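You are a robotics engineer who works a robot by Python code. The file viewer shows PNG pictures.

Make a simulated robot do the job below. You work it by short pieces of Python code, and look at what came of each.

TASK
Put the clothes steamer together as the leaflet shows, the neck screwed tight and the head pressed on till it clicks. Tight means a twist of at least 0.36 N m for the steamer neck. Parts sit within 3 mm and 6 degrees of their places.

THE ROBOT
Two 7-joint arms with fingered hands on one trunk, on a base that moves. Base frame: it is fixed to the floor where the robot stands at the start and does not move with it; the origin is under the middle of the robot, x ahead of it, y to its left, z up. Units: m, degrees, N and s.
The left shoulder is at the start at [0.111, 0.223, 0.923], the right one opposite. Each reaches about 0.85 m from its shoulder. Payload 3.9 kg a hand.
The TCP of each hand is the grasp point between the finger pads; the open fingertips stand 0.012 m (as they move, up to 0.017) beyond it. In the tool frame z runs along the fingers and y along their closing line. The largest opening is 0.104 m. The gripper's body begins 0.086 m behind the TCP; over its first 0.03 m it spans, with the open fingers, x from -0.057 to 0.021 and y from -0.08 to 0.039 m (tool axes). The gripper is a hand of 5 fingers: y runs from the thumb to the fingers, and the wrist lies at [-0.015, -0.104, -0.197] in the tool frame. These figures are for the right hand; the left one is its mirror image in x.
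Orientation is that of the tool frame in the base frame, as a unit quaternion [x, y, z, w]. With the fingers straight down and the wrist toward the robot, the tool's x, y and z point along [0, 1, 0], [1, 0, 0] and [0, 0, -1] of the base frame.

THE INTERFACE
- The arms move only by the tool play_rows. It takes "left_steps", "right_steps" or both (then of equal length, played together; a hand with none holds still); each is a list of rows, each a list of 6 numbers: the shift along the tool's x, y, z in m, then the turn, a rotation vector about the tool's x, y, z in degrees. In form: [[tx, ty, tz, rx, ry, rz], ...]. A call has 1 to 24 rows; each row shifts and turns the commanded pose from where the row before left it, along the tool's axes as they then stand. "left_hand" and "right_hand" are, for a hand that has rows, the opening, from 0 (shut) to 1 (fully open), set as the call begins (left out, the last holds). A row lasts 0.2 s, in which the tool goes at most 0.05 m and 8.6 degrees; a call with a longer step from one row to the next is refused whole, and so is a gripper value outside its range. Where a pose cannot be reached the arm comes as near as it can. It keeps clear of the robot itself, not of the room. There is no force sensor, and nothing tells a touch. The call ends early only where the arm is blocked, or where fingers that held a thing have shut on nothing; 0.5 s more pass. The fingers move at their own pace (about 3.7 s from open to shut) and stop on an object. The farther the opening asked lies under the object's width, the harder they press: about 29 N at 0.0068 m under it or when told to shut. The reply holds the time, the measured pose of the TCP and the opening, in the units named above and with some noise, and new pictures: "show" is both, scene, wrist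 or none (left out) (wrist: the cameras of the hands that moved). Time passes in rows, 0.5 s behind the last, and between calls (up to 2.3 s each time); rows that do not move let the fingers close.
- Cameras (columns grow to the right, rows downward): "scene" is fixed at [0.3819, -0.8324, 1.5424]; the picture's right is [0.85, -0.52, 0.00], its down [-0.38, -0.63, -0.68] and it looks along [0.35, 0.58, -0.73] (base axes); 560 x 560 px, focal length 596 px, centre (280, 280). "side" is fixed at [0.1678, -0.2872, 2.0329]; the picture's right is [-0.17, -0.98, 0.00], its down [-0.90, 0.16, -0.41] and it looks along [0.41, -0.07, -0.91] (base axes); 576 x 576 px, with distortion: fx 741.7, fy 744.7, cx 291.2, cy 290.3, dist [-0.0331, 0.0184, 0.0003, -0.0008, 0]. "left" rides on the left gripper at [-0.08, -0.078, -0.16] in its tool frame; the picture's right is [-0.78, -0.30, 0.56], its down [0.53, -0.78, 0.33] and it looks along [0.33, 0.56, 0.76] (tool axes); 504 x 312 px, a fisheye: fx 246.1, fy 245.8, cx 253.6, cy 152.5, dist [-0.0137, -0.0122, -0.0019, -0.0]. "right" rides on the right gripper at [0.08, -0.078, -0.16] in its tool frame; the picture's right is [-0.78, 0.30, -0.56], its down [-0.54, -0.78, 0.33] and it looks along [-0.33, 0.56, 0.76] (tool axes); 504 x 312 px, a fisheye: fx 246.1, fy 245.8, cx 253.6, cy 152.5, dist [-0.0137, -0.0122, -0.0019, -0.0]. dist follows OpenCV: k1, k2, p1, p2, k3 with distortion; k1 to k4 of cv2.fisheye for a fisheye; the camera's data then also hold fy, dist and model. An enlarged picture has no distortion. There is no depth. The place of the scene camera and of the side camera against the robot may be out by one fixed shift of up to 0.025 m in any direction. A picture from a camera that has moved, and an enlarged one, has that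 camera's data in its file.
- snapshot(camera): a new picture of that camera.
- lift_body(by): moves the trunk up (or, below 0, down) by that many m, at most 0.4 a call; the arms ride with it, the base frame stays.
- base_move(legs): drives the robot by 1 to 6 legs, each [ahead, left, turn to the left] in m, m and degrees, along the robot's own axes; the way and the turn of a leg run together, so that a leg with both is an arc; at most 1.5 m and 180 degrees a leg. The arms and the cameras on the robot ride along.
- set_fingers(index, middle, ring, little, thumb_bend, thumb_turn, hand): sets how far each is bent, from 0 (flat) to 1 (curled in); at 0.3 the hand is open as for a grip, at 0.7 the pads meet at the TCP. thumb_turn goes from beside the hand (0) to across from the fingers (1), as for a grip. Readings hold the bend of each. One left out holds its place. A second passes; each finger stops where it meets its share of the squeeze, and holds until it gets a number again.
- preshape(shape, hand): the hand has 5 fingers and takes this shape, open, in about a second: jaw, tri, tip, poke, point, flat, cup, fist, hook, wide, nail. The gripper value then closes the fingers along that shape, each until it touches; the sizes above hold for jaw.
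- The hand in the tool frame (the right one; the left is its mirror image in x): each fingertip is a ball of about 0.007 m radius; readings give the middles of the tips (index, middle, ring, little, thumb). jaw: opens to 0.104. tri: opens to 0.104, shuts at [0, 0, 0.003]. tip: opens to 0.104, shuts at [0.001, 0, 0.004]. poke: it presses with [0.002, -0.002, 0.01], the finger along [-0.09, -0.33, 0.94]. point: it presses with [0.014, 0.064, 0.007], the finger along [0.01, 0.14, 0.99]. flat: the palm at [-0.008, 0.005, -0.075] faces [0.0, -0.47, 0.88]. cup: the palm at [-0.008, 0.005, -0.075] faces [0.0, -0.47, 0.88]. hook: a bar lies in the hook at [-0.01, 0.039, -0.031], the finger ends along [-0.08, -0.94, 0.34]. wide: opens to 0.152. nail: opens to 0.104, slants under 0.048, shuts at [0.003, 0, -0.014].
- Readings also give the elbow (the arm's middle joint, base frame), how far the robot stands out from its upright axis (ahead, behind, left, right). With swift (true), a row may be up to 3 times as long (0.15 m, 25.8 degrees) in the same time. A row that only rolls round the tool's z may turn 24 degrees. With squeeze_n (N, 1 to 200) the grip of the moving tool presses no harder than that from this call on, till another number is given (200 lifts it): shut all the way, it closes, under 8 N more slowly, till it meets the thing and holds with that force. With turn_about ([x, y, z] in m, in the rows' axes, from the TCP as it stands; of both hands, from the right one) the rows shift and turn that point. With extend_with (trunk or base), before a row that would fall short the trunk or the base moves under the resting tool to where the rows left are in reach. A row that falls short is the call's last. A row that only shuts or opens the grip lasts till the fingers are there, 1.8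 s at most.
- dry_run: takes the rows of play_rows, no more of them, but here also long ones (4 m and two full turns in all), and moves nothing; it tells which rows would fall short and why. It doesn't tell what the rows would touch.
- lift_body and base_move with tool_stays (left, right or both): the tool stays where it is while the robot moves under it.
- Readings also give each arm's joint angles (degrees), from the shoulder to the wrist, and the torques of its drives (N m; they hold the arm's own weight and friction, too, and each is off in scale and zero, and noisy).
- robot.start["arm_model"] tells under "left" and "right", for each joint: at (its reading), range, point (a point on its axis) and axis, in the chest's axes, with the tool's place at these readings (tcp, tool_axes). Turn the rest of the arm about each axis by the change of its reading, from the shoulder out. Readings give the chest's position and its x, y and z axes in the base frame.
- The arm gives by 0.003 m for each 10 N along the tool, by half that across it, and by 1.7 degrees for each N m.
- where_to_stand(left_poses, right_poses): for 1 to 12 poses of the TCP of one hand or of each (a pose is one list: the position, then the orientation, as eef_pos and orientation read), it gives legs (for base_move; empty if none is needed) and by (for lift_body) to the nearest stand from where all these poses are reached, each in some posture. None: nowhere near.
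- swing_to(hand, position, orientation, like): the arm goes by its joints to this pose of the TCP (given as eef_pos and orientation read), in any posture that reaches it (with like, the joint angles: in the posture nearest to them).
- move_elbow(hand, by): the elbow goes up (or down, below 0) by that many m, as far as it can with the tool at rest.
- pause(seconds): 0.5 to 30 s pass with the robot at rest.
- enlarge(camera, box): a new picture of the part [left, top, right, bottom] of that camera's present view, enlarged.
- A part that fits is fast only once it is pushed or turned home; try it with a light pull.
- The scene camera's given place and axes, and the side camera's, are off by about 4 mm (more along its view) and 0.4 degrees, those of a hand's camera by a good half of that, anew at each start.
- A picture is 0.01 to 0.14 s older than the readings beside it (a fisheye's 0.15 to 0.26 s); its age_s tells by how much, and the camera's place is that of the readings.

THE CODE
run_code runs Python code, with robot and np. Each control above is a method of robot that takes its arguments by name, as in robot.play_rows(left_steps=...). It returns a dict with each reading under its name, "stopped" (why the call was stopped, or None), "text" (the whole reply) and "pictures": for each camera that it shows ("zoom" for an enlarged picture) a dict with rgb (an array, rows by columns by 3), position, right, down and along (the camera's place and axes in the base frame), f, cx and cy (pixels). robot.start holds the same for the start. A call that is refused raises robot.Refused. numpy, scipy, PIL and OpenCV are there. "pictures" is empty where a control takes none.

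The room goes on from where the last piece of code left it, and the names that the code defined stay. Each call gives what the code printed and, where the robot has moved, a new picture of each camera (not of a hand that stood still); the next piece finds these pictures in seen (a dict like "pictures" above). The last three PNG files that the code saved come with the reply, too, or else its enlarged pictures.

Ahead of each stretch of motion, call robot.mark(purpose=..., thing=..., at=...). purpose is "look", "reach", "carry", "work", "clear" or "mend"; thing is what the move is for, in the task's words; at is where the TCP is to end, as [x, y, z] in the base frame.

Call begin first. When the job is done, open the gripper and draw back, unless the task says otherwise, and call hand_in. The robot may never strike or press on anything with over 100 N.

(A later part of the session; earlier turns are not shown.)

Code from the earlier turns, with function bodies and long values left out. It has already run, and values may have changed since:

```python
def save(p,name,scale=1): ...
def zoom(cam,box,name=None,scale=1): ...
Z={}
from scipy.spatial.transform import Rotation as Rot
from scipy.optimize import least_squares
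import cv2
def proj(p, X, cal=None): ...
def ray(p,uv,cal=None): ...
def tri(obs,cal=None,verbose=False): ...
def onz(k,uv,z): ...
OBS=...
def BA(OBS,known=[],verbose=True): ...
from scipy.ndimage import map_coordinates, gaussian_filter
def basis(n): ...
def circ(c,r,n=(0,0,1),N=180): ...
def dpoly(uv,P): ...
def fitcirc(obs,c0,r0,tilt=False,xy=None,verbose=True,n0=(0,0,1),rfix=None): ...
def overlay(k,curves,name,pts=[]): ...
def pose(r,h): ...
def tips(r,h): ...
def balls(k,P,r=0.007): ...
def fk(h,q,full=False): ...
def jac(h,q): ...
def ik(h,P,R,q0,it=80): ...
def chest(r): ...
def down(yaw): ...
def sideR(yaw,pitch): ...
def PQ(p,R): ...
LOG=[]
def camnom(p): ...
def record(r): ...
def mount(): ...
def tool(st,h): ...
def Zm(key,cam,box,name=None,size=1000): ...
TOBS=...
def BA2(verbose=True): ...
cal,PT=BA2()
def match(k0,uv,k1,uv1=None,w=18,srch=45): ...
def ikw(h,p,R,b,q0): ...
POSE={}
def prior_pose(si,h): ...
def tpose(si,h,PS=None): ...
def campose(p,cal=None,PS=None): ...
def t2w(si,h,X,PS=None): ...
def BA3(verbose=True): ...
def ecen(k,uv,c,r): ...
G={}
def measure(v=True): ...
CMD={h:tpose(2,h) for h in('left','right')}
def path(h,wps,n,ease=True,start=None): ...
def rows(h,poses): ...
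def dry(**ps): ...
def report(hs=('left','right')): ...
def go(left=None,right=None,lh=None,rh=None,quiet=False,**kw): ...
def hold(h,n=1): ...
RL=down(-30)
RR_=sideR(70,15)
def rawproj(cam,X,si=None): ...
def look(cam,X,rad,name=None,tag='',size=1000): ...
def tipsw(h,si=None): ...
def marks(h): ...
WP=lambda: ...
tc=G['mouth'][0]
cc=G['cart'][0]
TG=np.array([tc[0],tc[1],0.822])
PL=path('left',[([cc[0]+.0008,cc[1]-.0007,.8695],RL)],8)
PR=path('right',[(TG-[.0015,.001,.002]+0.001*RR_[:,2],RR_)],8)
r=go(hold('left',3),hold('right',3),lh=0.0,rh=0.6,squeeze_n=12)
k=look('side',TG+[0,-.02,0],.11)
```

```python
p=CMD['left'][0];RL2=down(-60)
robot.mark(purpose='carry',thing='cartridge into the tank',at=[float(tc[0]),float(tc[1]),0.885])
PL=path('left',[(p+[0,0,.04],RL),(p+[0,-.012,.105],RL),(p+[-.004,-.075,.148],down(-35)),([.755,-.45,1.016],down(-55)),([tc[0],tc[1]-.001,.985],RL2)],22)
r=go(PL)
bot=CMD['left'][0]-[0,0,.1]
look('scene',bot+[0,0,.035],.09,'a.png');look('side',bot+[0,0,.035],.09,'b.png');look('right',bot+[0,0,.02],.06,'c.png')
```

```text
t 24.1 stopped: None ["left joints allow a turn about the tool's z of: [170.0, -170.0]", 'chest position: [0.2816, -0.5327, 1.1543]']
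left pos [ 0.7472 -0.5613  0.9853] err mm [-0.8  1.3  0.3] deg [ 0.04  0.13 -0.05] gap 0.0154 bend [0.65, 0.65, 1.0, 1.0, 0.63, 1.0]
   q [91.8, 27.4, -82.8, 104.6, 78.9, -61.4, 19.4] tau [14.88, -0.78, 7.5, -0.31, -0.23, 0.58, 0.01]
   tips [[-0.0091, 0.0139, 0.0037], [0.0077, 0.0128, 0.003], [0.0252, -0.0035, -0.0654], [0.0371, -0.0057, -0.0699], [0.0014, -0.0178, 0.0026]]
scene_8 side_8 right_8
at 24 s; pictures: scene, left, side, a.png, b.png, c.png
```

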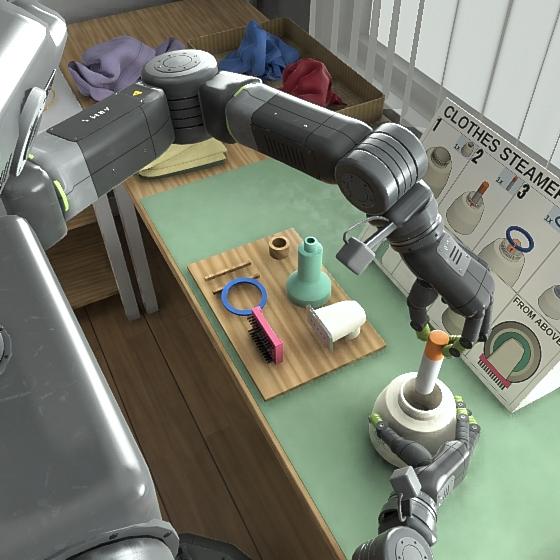

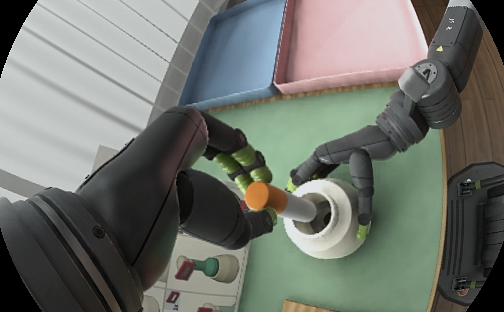

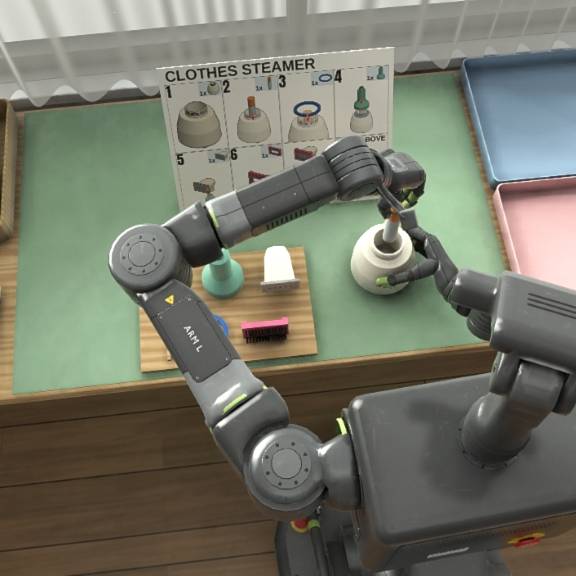

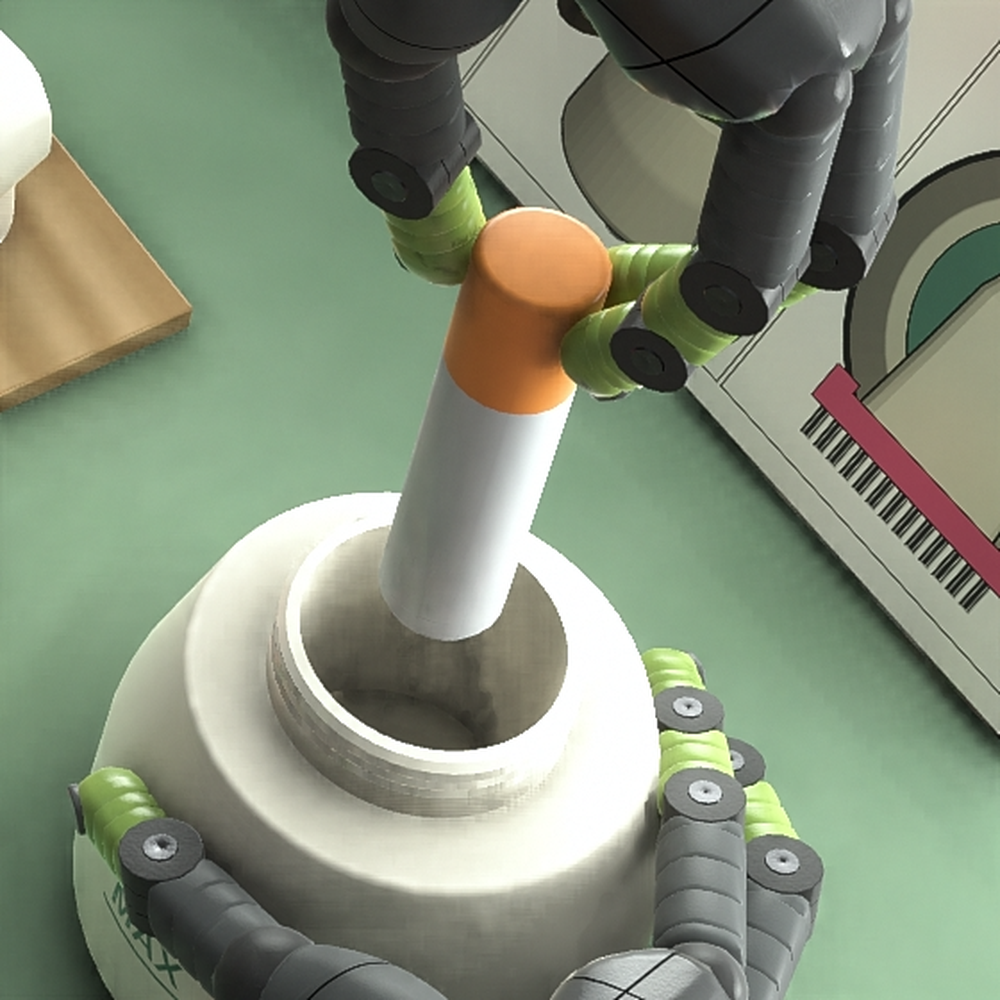

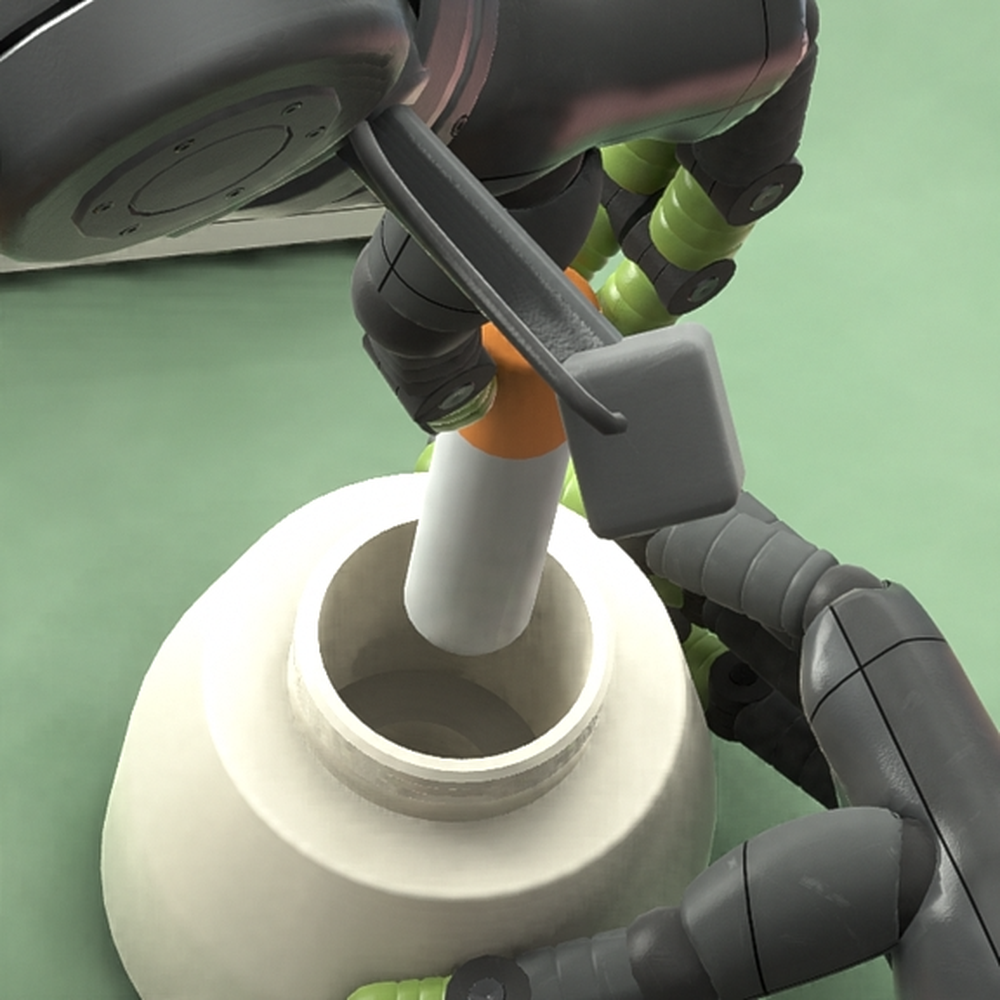

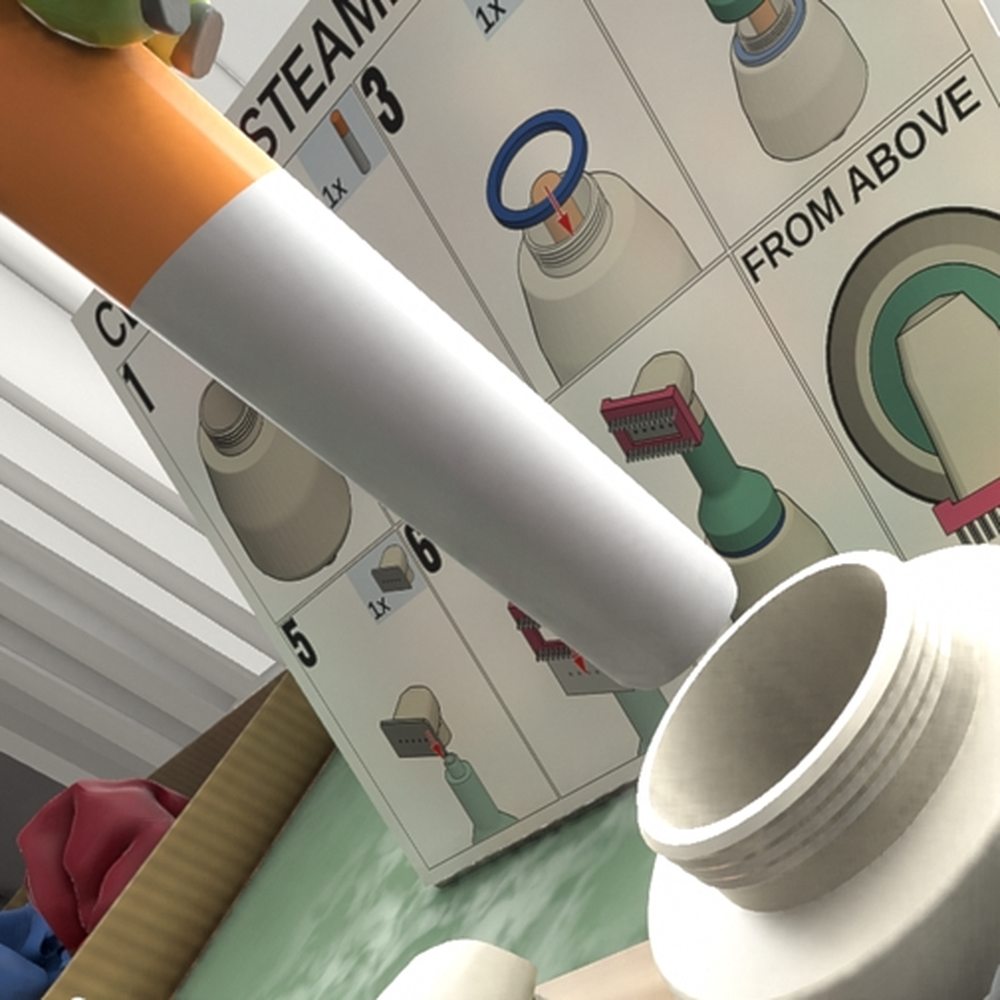

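```python
def reg(h,wobs=[],tobs=[],cobs=[],si=None):
    si=len(LOG)-1 if si is None else si;p0,R0=prior_pose(si,h)
    def res(x):
        POSE[(si,h)]=(p0+x[:3],cv2.Rodrigues(x[3:].copy())[0]@R0);o=[]
        for k,uv,X in wobs: o+=list((proj(Z[k],X)-uv)/1.5)
        for k,uv,n in tobs: o+=list((proj(Z[k],t2w(si,h,PT[n]))-uv)/1.5)
        for k,pts,C in cobs: P=proj(Z[k],C);o+=[dpoly(uv,P)/1.2 for uv in pts]
        return np.r_[o,x[:3]/.001,np.degrees(x[3:])/.07]
    s=least_squares(res,np.zeros(6),x_scale=.001);e=res(s.x);p,R=POSE[(si,h)]
    print(h,'reg',p,'vs cmd mm',np.round(1000*(p-CMD[h][0]),1),'deg',np.round(np.degrees(Rot.from_matrix(R@CMD[h][1].T).as_rotvec()),2),'res',np.round(e[:-6],1))
    return p,R
def fitcyl(obs,c0,r,free_r=False):
    def res(x):
        c=np.array([x[0],x[1],c0[2]]);a=np.array([x[2],x[3],1]);o=[]
        for k,pts in obs.items():
            for uv in pts:
                t,d=ray(Z[k],uv);n=np.cross(d,a);n/=np.linalg.norm(n);o.append(1000*(abs(n@(c-t))-(x[4] if free_r else r)))
        return np.array(o)
    s=least_squares(res,[c0[0],c0[1],0,0,r],x_scale=[.001,.001,.01,.01,.001]);x=s.x
    c=np.array([x[0],x[1],c0[2]]);a=np.array([x[2],x[3],1]);a/=np.linalg.norm(a)
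    print('cyl',c,'axis',a,'r',round(x[4],4),'res',np.round(res(x),2));return c,a
tc,_,_=fitcirc({'scene_8':[(300,612),(568,660),(455,751),(380,528)],'side_8':[(318,635),(593,640),(462,759),(410,523)]},tc,.026)
reg('right',wobs=[('right_8',(729,251),PT['lf3'])],tobs=[('side_8',(859,668),'xS'),('scene_8',(648,982),'xS')],cobs=[('right_8',[(647,790),(686,828),(887,595),(853,562)],circ(tc,.0259))])
reg('left',tobs=[('scene_8',(663,61),'xS'),('side_8',(767,57),'xS')])
c,a=fitcyl({'scene_8':[(443,362),(576,392),(382,570),(506,600)],'side_8':[(436,445),(568,450),(406,585),(534,605)],'right_8':[(131,307),(277,169),(500,590),(700,534)]},bot,.012,True)
look('left',bot+[0,0,.04],.05,'a.png')
```

```text
c [ 0.7476 -0.5613  0.869 ] r 0.0258 n [0. 0. 1.] rms 0.6
right reg [ 0.7494 -0.5616  0.8214] vs cmd mm [2.5 0.1 1.7] deg [ 0.14 -0.24  0.24] res [  0.6  -1.4  -1.   -3.2 -13.    4.3  -1.5  -5.    0.9   2.5]
left reg [ 0.7458 -0.5655  0.9931] vs cmd mm [-2.2 -2.9  8.1] deg [ 0.06  0.13 -0.05] res [14.3 -7.6 -3.7 17.9]
cyl [ 0.7464 -0.5616  0.885 ] axis [0.0125 0.0092 0.9999] r 0.0117 res [ 0.44 -0.32  0.52 -0.41 -0.24 -0.05  0.24  0.23 -0.64 -0.17 -0.37  0.77]
left_8
at 24 s; pictures: a.png
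```

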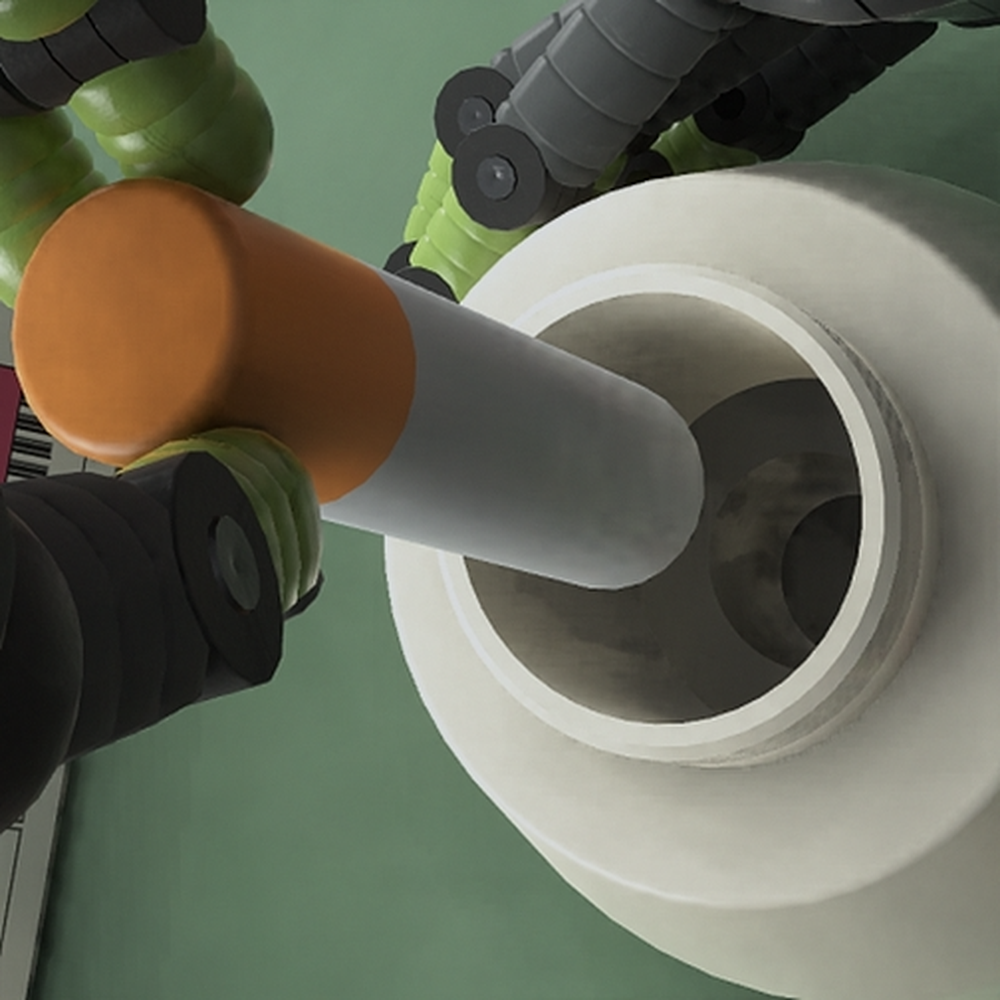

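```python
_IM={}
def img(k):
    if k not in _IM or _IM[k][0] is not Z[k]: _IM[k]=(Z[k],gaussian_filter(Z[k]['rgb'].astype(float),(0.7,0.7,0)))
    return _IM[k][1]
def snap(k,uv,w=5):
    # move a picked point onto the nearest strong edge, along the local gradient
    I=img(k);s=Z[k]['s'];uv=np.array(uv,float)
    def smp(P): return np.stack([map_coordinates(I[...,c],[P[...,1]/s-.5,P[...,0]/s-.5],order=1,mode='nearest') for c in range(3)],-1)
    best=None
    for a in np.radians(np.arange(0,180,7.5)):
        n=np.array([np.cos(a),np.sin(a)]);t=np.array([-n[1],n[0]]);d=np.arange(-w,w+.01,.25)
        P=uv+d[:,None,None]*n+np.arange(-6,7,2)[None,:,None]*t
        g=np.linalg.norm((smp(P+1.2*n)-smp(P-1.2*n)).mean(1),axis=1)*(1-0.3*(d/w)**2);i=g.argmax()
        if best is None or g[i]>best[0]: best=(g[i],uv+d[i]*n)
    return best[1]
def SN(obs,w=5): return {k:[snap(k,uv,w) for uv in v] for k,v in obs.items()}
tc,_,_=fitcirc(SN({'scene_8':[(300,612),(568,660),(455,751),(380,528),(340,700),(540,722),(325,553),(545,590)],'side_8':[(318,635),(593,640),(462,759),(410,523),(360,725),(560,722),(350,560),(570,575)]}),tc,.026)
reg('right',wobs=[('right_8',(729,251),PT['lf3'])],tobs=[('side_8',(859,668),'xS')],cobs=[('right_8',[snap('right_8',u) for u in [(647,790),(686,828),(887,595),(853,562),(805,735),(735,630)]],circ(tc,.0259))])
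reg('left',tobs=[('scene_8',(663,61),'xS')],cobs=[('left_8',[snap('left_8',u) for u in [(650,293),(862,520),(665,723),(480,600),(800,360),(810,665)]],circ(tc,.0259))])
c,a=fitcyl(SN({'scene_8':[(440,375),(572,405),(385,555),(510,585)],'side_8':[(434,455),(565,460),(408,575),(537,595)],'right_8':[(160,328),(300,189),(450,551),(660,500)],'left_8':[(330,250),(600,364),(360,528),(540,575)]}),bot,.012,True)
print(c+a*(0.807-c[2])/a[2]-tc)
```

```text
c [ 0.7477 -0.5613  0.8691] r 0.0259 n [0. 0. 1.] rms 0.4
right reg [ 0.7481 -0.5619  0.8214] vs cmd mm [ 1.2 -0.2  1.6] deg [ 0.3  -0.31  0.08] res [ 0.1 -0.4  1.4  1.6 -3.1  1.6  1.6 -2.4 -8.8 -3. ]
left reg [ 0.7473 -0.562   0.9858] vs cmd mm [-0.8  0.6  0.8] deg [-0.03  0.07 -0.06] res [ 1.3  0.1  0.1  0.2 -0.   0.3 -0.2  0.9]
cyl [ 0.7459 -0.5613  0.885 ] axis [0.0174 0.0074 0.9998] r 0.012 res [ 0.15 -0.32  0.09 -0.09 -0.29  0.16  0.05  0.18 -0.31  0.05 -0.2   0.2  -0.09 -0.02  0.18  0.27]
[-0.0032 -0.0006 -0.0621]
at 24 s; pictures: none, as the robot has not moved
```

```python
sb=fitcirc(SN({'left_8':[(781,570),(850,495),(812,668),(795,525)]}),tc-[0,0,.09],.013,xy=tc[:2])
fitcirc(SN({'left_8':[(709,545),(805,451),(790,678),(735,480)]}),tc-[0,0,.06],.015,xy=tc[:2])
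cb=fitcirc(SN({'left_8':[(704,480),(680,555),(690,430)],'scene_8':[(445,641)],'side_8':[(470,655)]}),c,.012,xy=c[:2],rfix=.0115)
ct=fitcirc(SN({'left_8':[(14,330),(150,179),(50,225),(60,440)],'scene_8':[(538,208),(612,268),(490,222)]}),c+a*.105,.012)
def align(h,c,a,c1,a1=(0,0,1)):
    # commanded pose that takes the held part's point c, axis a to c1, a1
    a=np.array(a)/np.linalg.norm(a);a1=np.array(a1,float)/np.linalg.norm(a1);v=np.cross(a,a1);D=Rot.from_rotvec(v/max(np.linalg.norm(v),1e-9)*np.arccos(np.clip(a@a1,-1,1))).as_matrix()
    p,R=CMD[h];return np.array(c1)+D@(p-c),D@R
pA,RA=align('left',c,a,[tc[0],tc[1],c[2]]);print(pA)
```

```text
c [ 0.7477 -0.5613  0.7622] r 0.0190 n [0. 0. 1.] rms 6.7
c [ 0.7477 -0.5613  0.8027] r 0.0165 n [0. 0. 1.] rms 1.6
c [ 0.7459 -0.5613  0.8866] r 0.0115 n [0. 0. 1.] rms 1.0
c [ 0.7471 -0.5604  0.9885] r 0.0117 n [0. 0. 1.] rms 0.3
[ 0.7482 -0.5633  0.985 ]
at 24 s; pictures: none, as the robot has not moved
```

```python
PL=path('left',[(pA-[0,0,.025],RA),(pA-[0,0,.101],RA)],12)
r=go(PL)
look('scene',tc+[0,0,.03],.08,'a.png');look('left',tc-[0,0,.01],.05,'b.png');look('right',tc+[0,0,.01],.05,'c.png')
```

```text
t 26.9 stopped: None ["left joints allow a turn about the tool's z of: [170.0, -160.0]", 'chest position: [0.2818, -0.5328, 1.1538]']
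left pos [ 0.7493 -0.5615  0.8839] err mm [ 1.1  1.8 -0.1] deg [0.11 0.09 0.02] gap 0.0157 bend [0.65, 0.65, 1.0, 1.0, 0.63, 1.0]
   q [82.1, 27.3, -89.3, 103.9, 66.0, -53.1, 20.9] tau [14.67, -1.35, 7.77, 0.54, -0.29, 0.63, 0.01]
   tips [[-0.0091, 0.0139, 0.0037], [0.009, 0.0132, 0.0038], [0.0252, -0.0035, -0.0654], [0.0371, -0.0057, -0.0699], [0.0014, -0.0178, 0.0026]]
scene_9 left_9 right_9
at 27 s; pictures: scene, left, side, a.png, b.png, c.png
```

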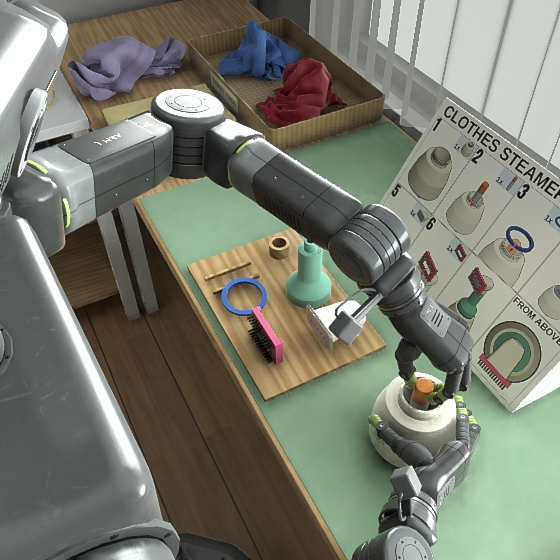

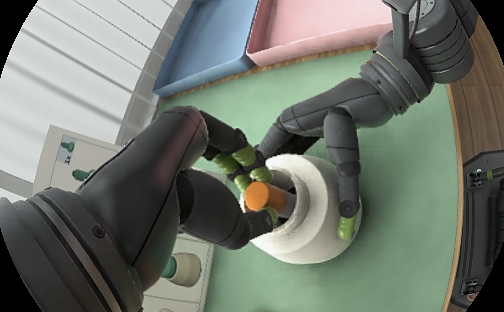

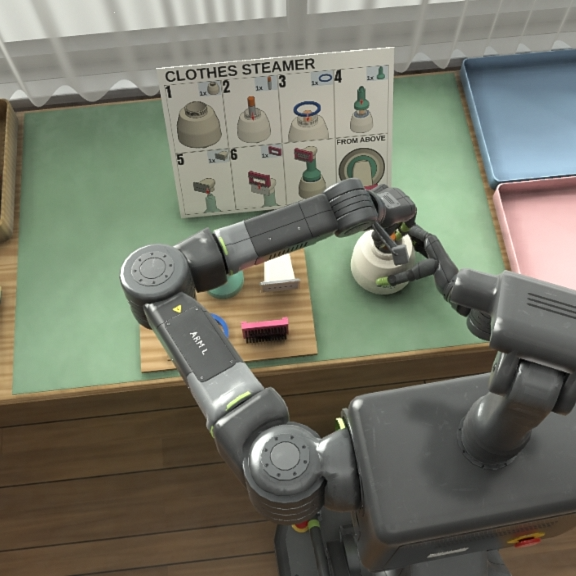

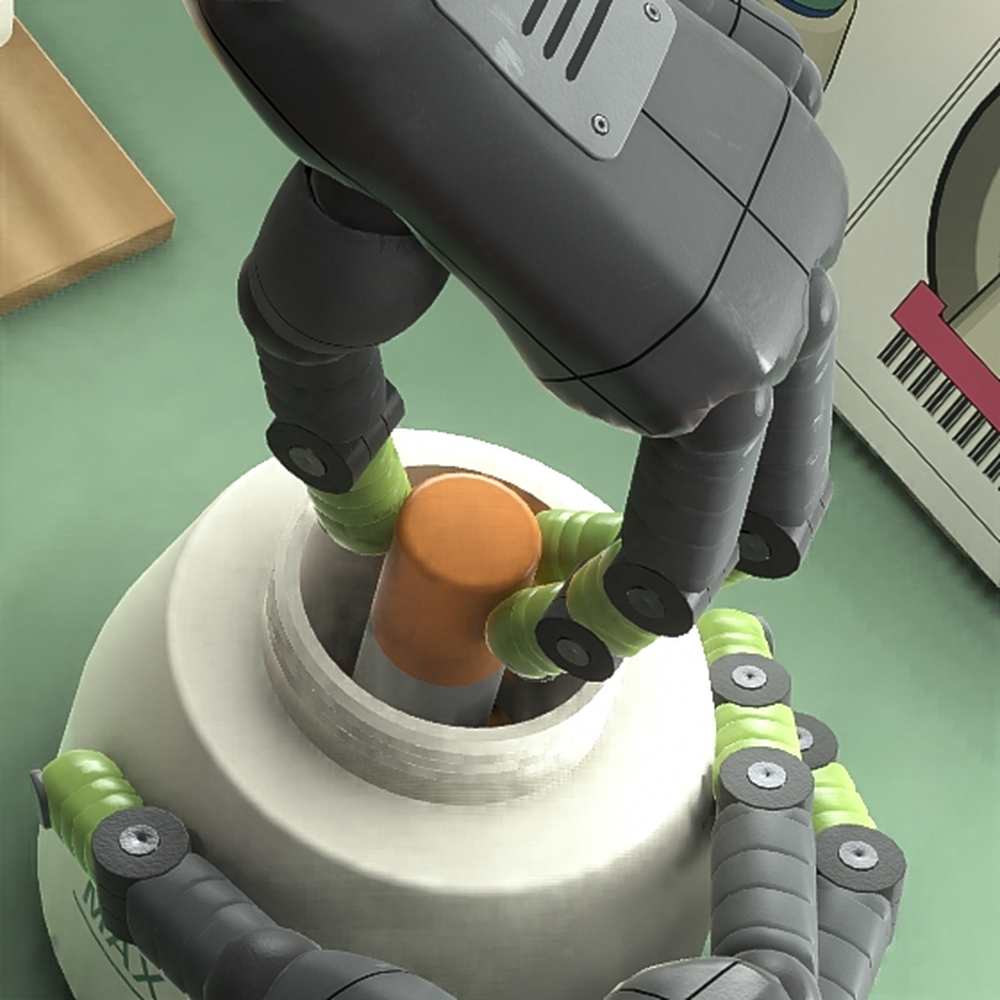

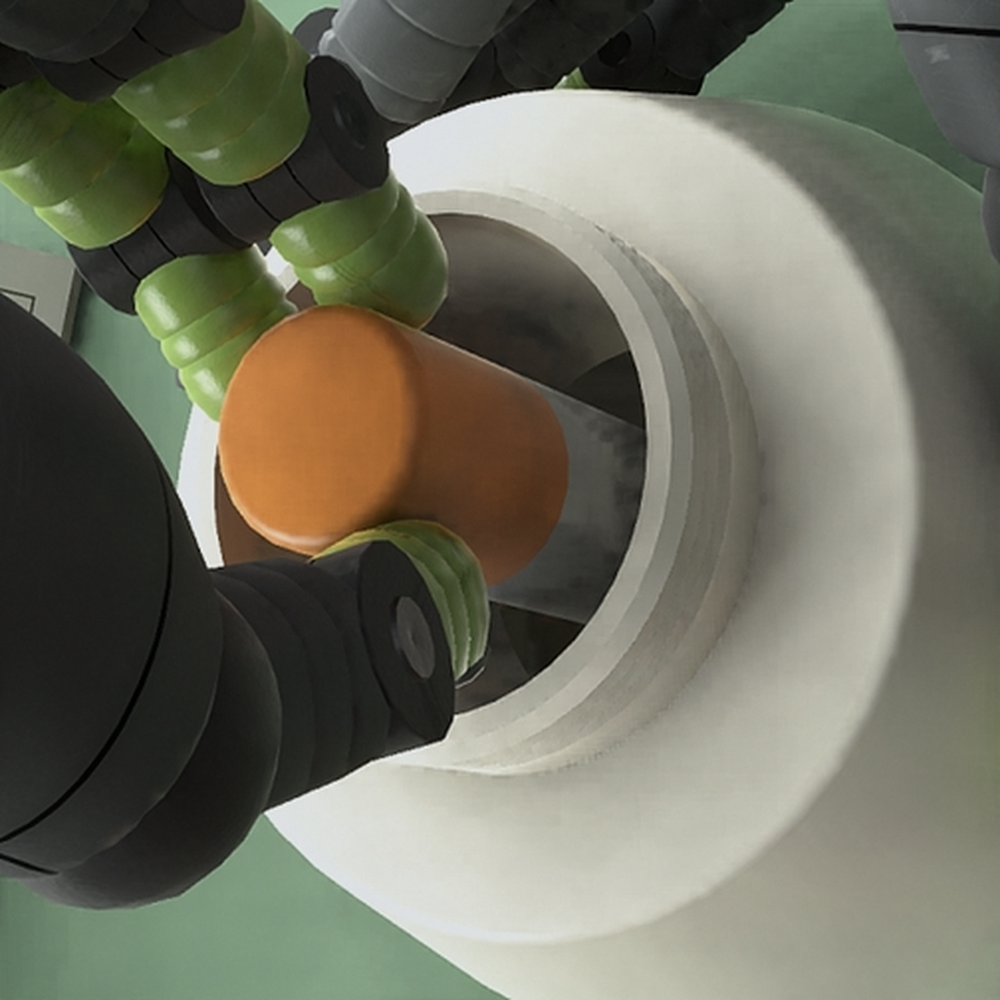

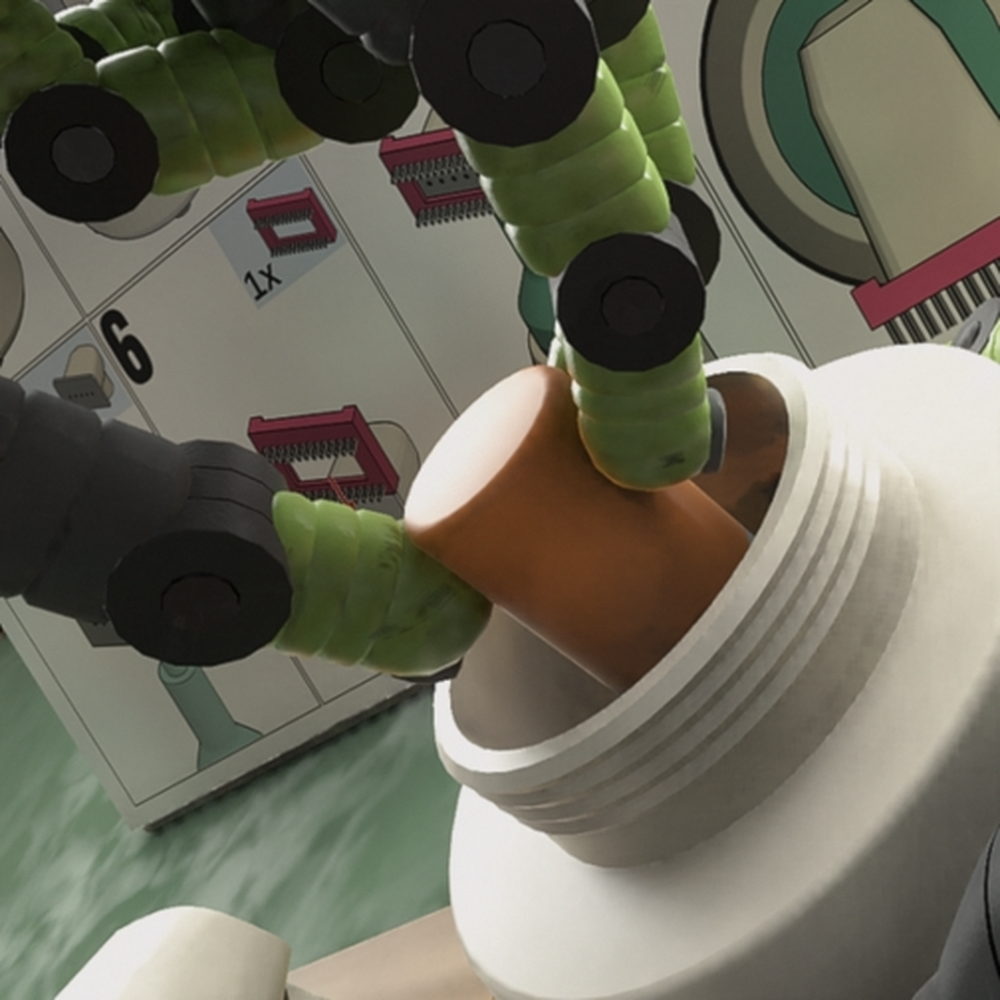

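```python
TOBS['xS'].append(('left','scene_9',(580,378)));TOBS['sI'].append(('left','scene_9',(600,123)));TOBS['xT'].append(('left','scene_9',(747,208)))
c9=fitcirc(SN({'scene_9':[(466,474),(541,535),(415,490),(515,492)],'left_9':[(220,430),(340,306),(255,348),(255,530)]}),tc+[0,0,.018],.012)
p,R=CMD['left']
r=go(path('left',[(p-[0,0,.003],R)],2))
look('left',tc-[0,0,.01],.05,'a.png')
robot.mark(purpose='clear',thing='cartridge',at=[float(p[0]),float(p[1]),0.93])
r=go(hold('left',1),lh=0.36)
look('scene',tc+[0,0,.03],.08,'b.png');look('left',tc-[0,0,.01],.05,'c.png')
```

```text
c [ 0.7495 -0.56    0.8862] r 0.0116 n [0. 0. 1.] rms 2.9
t 27.6 stopped: None ["left joints allow a turn about the tool's z of: [170.0, -160.0]", 'chest position: [0.2818, -0.5328, 1.1538]']
left pos [ 0.748  -0.5608  0.8823] err mm [-0.2  2.6  1.2] deg [ 0.13 -0.03 -0.08] gap 0.0156 bend [0.65, 0.65, 1.0, 1.0, 0.63, 1.0]
   q [81.9, 27.2, -89.4, 104.0, 65.6, -53.1, 21.1] tau [14.58, -1.13, 7.67, 0.74, -0.23, 0.6, 0.05]
   tips [[-0.0091, 0.0139, 0.0037], [0.009, 0.0132, 0.0038], [0.0252, -0.0035, -0.0654], [0.0371, -0.0057, -0.0699], [-0.0002, -0.0183, 0.0035]]
left_10 t 29.3 stopped: None ["left joints allow a turn about the tool's z of: [170.0, -160.0]", 'chest position: [0.2818, -0.5328, 1.1538]']
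left pos [ 0.7484 -0.5608  0.8819] err mm [0.2 2.6 0.9] deg [ 0.12 -0.02 -0.08] gap 0.0379 bend [0.55, 0.55, 0.96, 0.96, 0.55, 1.0]
   q [81.8, 27.2, -89.4, 103.8, 65.6, -53.0, 21.0] tau [14.96, -0.08, 7.39, 0.65, -0.24, 0.58, 0.01]
   tips [[-0.0086, 0.0259, 0.0041], [0.0093, 0.0264, 0.0039], [0.0246, -0.0058, -0.0558], [0.0367, -0.0079, -0.0618], [-0.0002, -0.0276, 0.0028]]
scene_11 left_11
at 29 s; pictures: scene, left, side, a.png, b.png, c.png
```

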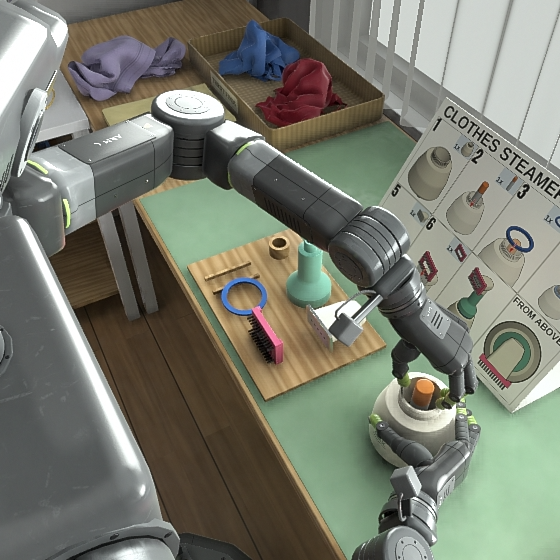

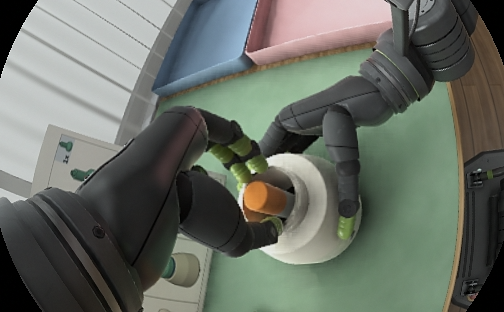

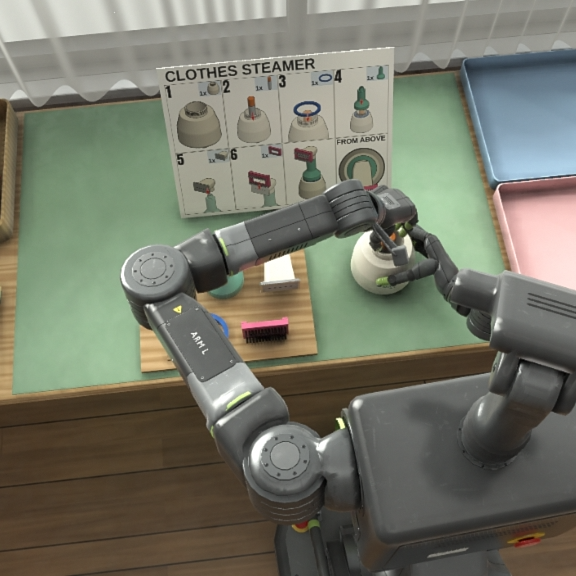

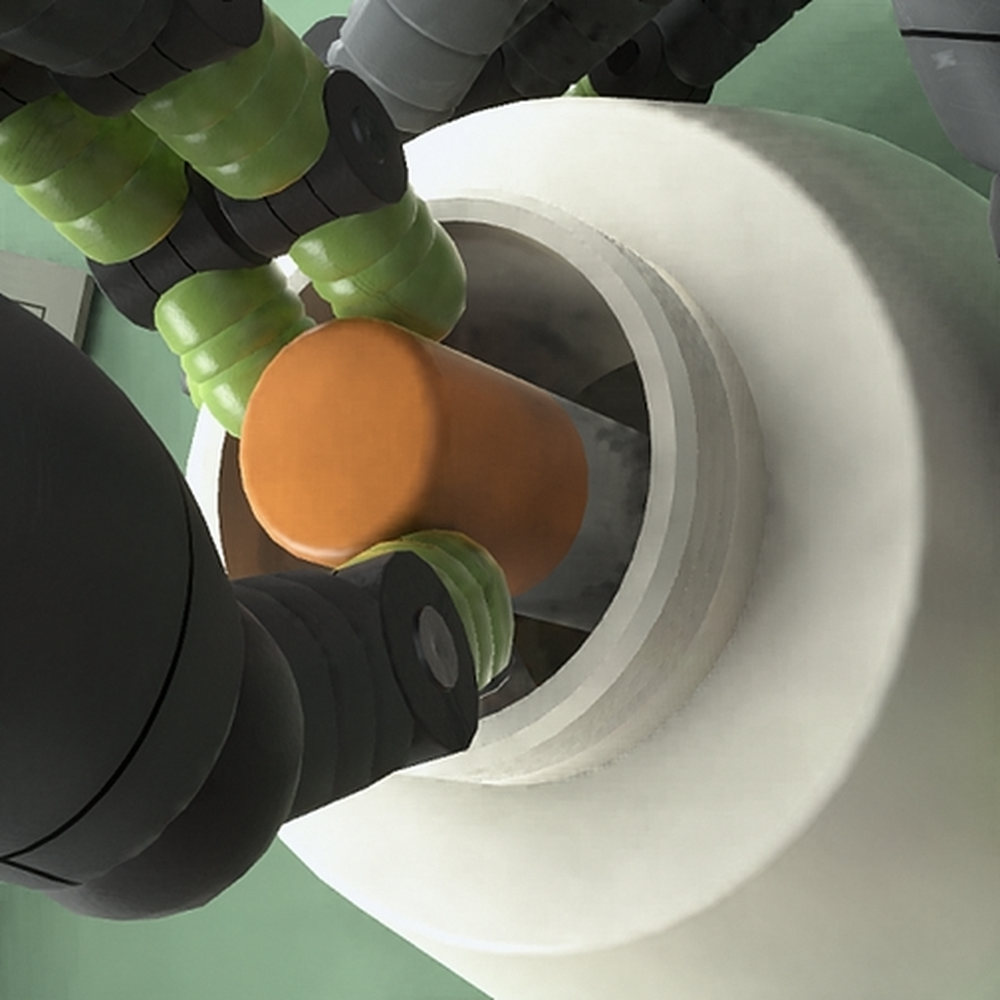

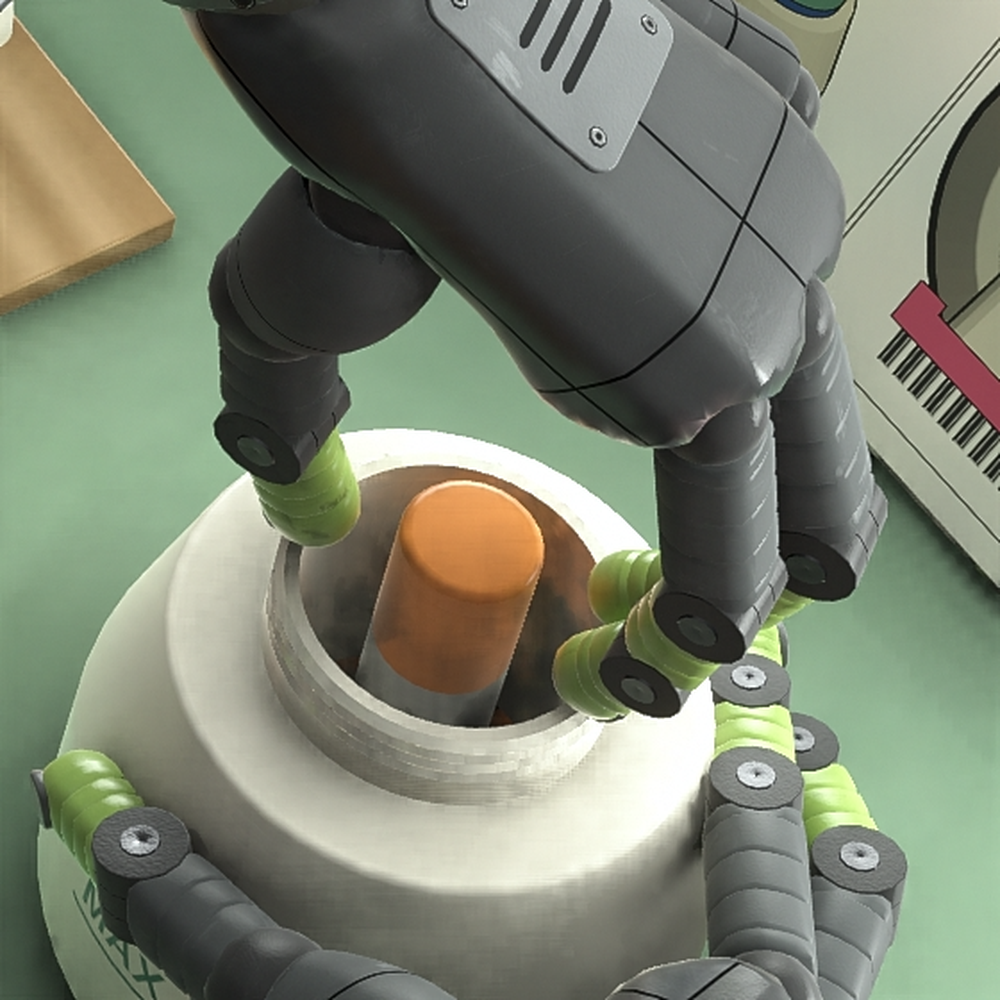

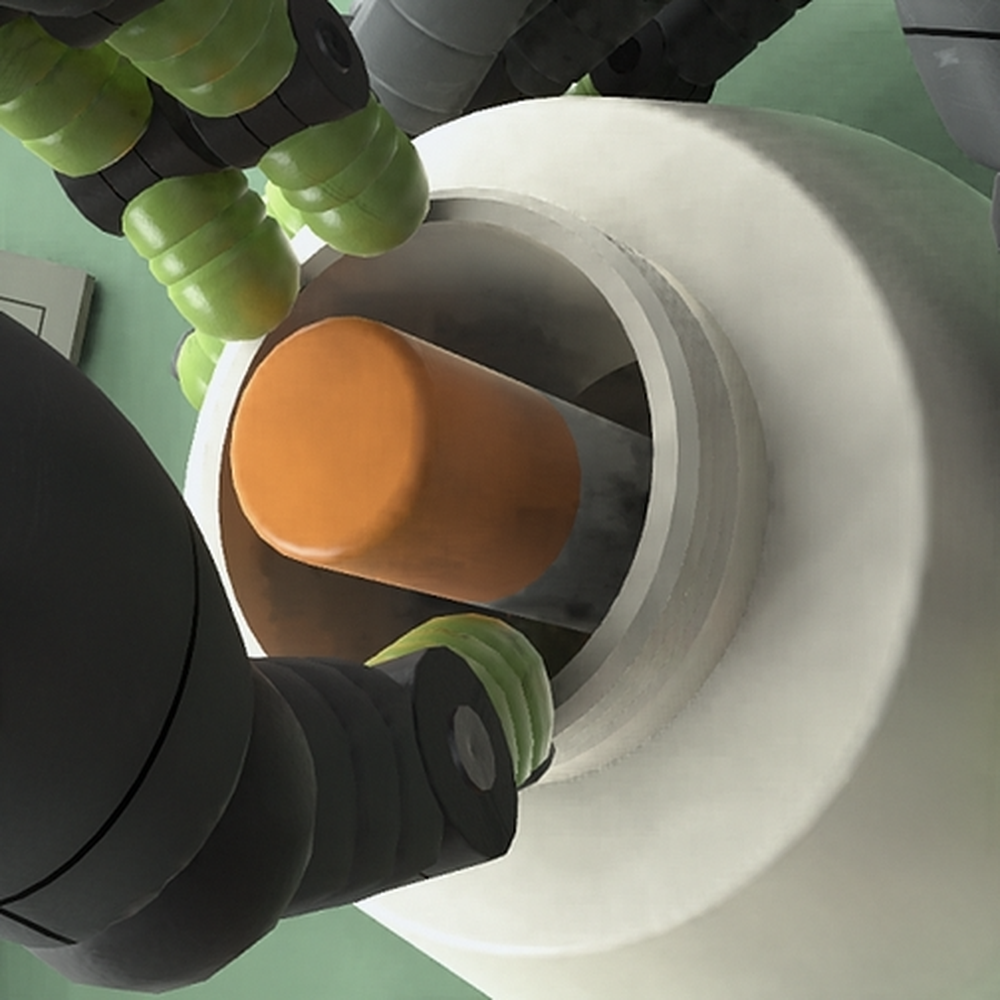

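```python
rc,rr,rn=G['ring'];rn=np.array([-0.010,-0.111,0.9937]);rn/=np.linalg.norm(rn)
def tiltR(yaw,n):
    y=down(yaw)[:,1];z=-np.array(n);y=y-z*(y@z);y/=np.linalg.norm(y);return np.array([np.cross(y,z),y,z]).T
Rr=tiltR(-5,rn);BIAS=np.array([-.0003,.0013,.0003]);print(rc)
pg=rc+rn*0.003-BIAS
p,R=CMD['left']
robot.mark(purpose='reach',thing='seal ring',at=[float(x) for x in pg])
PL=path('left',[(p+[0,0,.028],R),([.725,-.49,.925],down(-50)),([.672,-.28,.885],tiltR(-12,rn)),(pg+rn*.06,Rr),(pg+rn*.022,Rr)],19)
r=go(PL,lh=0.93)
k=look('scene',rc+[0,0,.05],.1);overlay(k,balls(k,tipsw('left'))+[circ(rc,rr,rn)],'a.png',marks('left'))
k=look('left',rc+[0,0,.01],.07);overlay(k,balls(k,tipsw('left'))+[circ(rc,rr,rn)],'b.png',WP())
look('side',tc,.05,'c.png');look('scene',tc,.05,tag='t');look('right',tc,.045)
```

```text
[ 0.6653 -0.2156  0.7786]
t 34.3 stopped: None ["left joints allow a turn about the tool's z of: [230.0, -100.0]", 'chest position: [0.2822, -0.5302, 1.1537]']
left pos [ 0.6647 -0.2193  0.8032] err mm [-0.7  0.4  0.1] deg [-0.24  0.13 -0.09] gap 0.0966 bend [0.33, 0.33, 0.95, 0.96, 0.32, 0.97]
   q [67.8, 79.3, -97.2, 131.5, 24.6, -56.0, 68.6] tau [6.04, 4.63, 5.68, 1.22, -0.85, 0.23, 0.07]
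   tips [[-0.0088, 0.0549, 0.004], [0.0088, 0.0547, 0.0038], [0.0252, -0.0069, -0.055], [0.0367, -0.0079, -0.0618], [0.0001, -0.055, 0.004]]
scene_12 left_12 side_12 scene_12t right_12
at 34 s; pictures: scene, left, side, a.png, b.png, c.png
```

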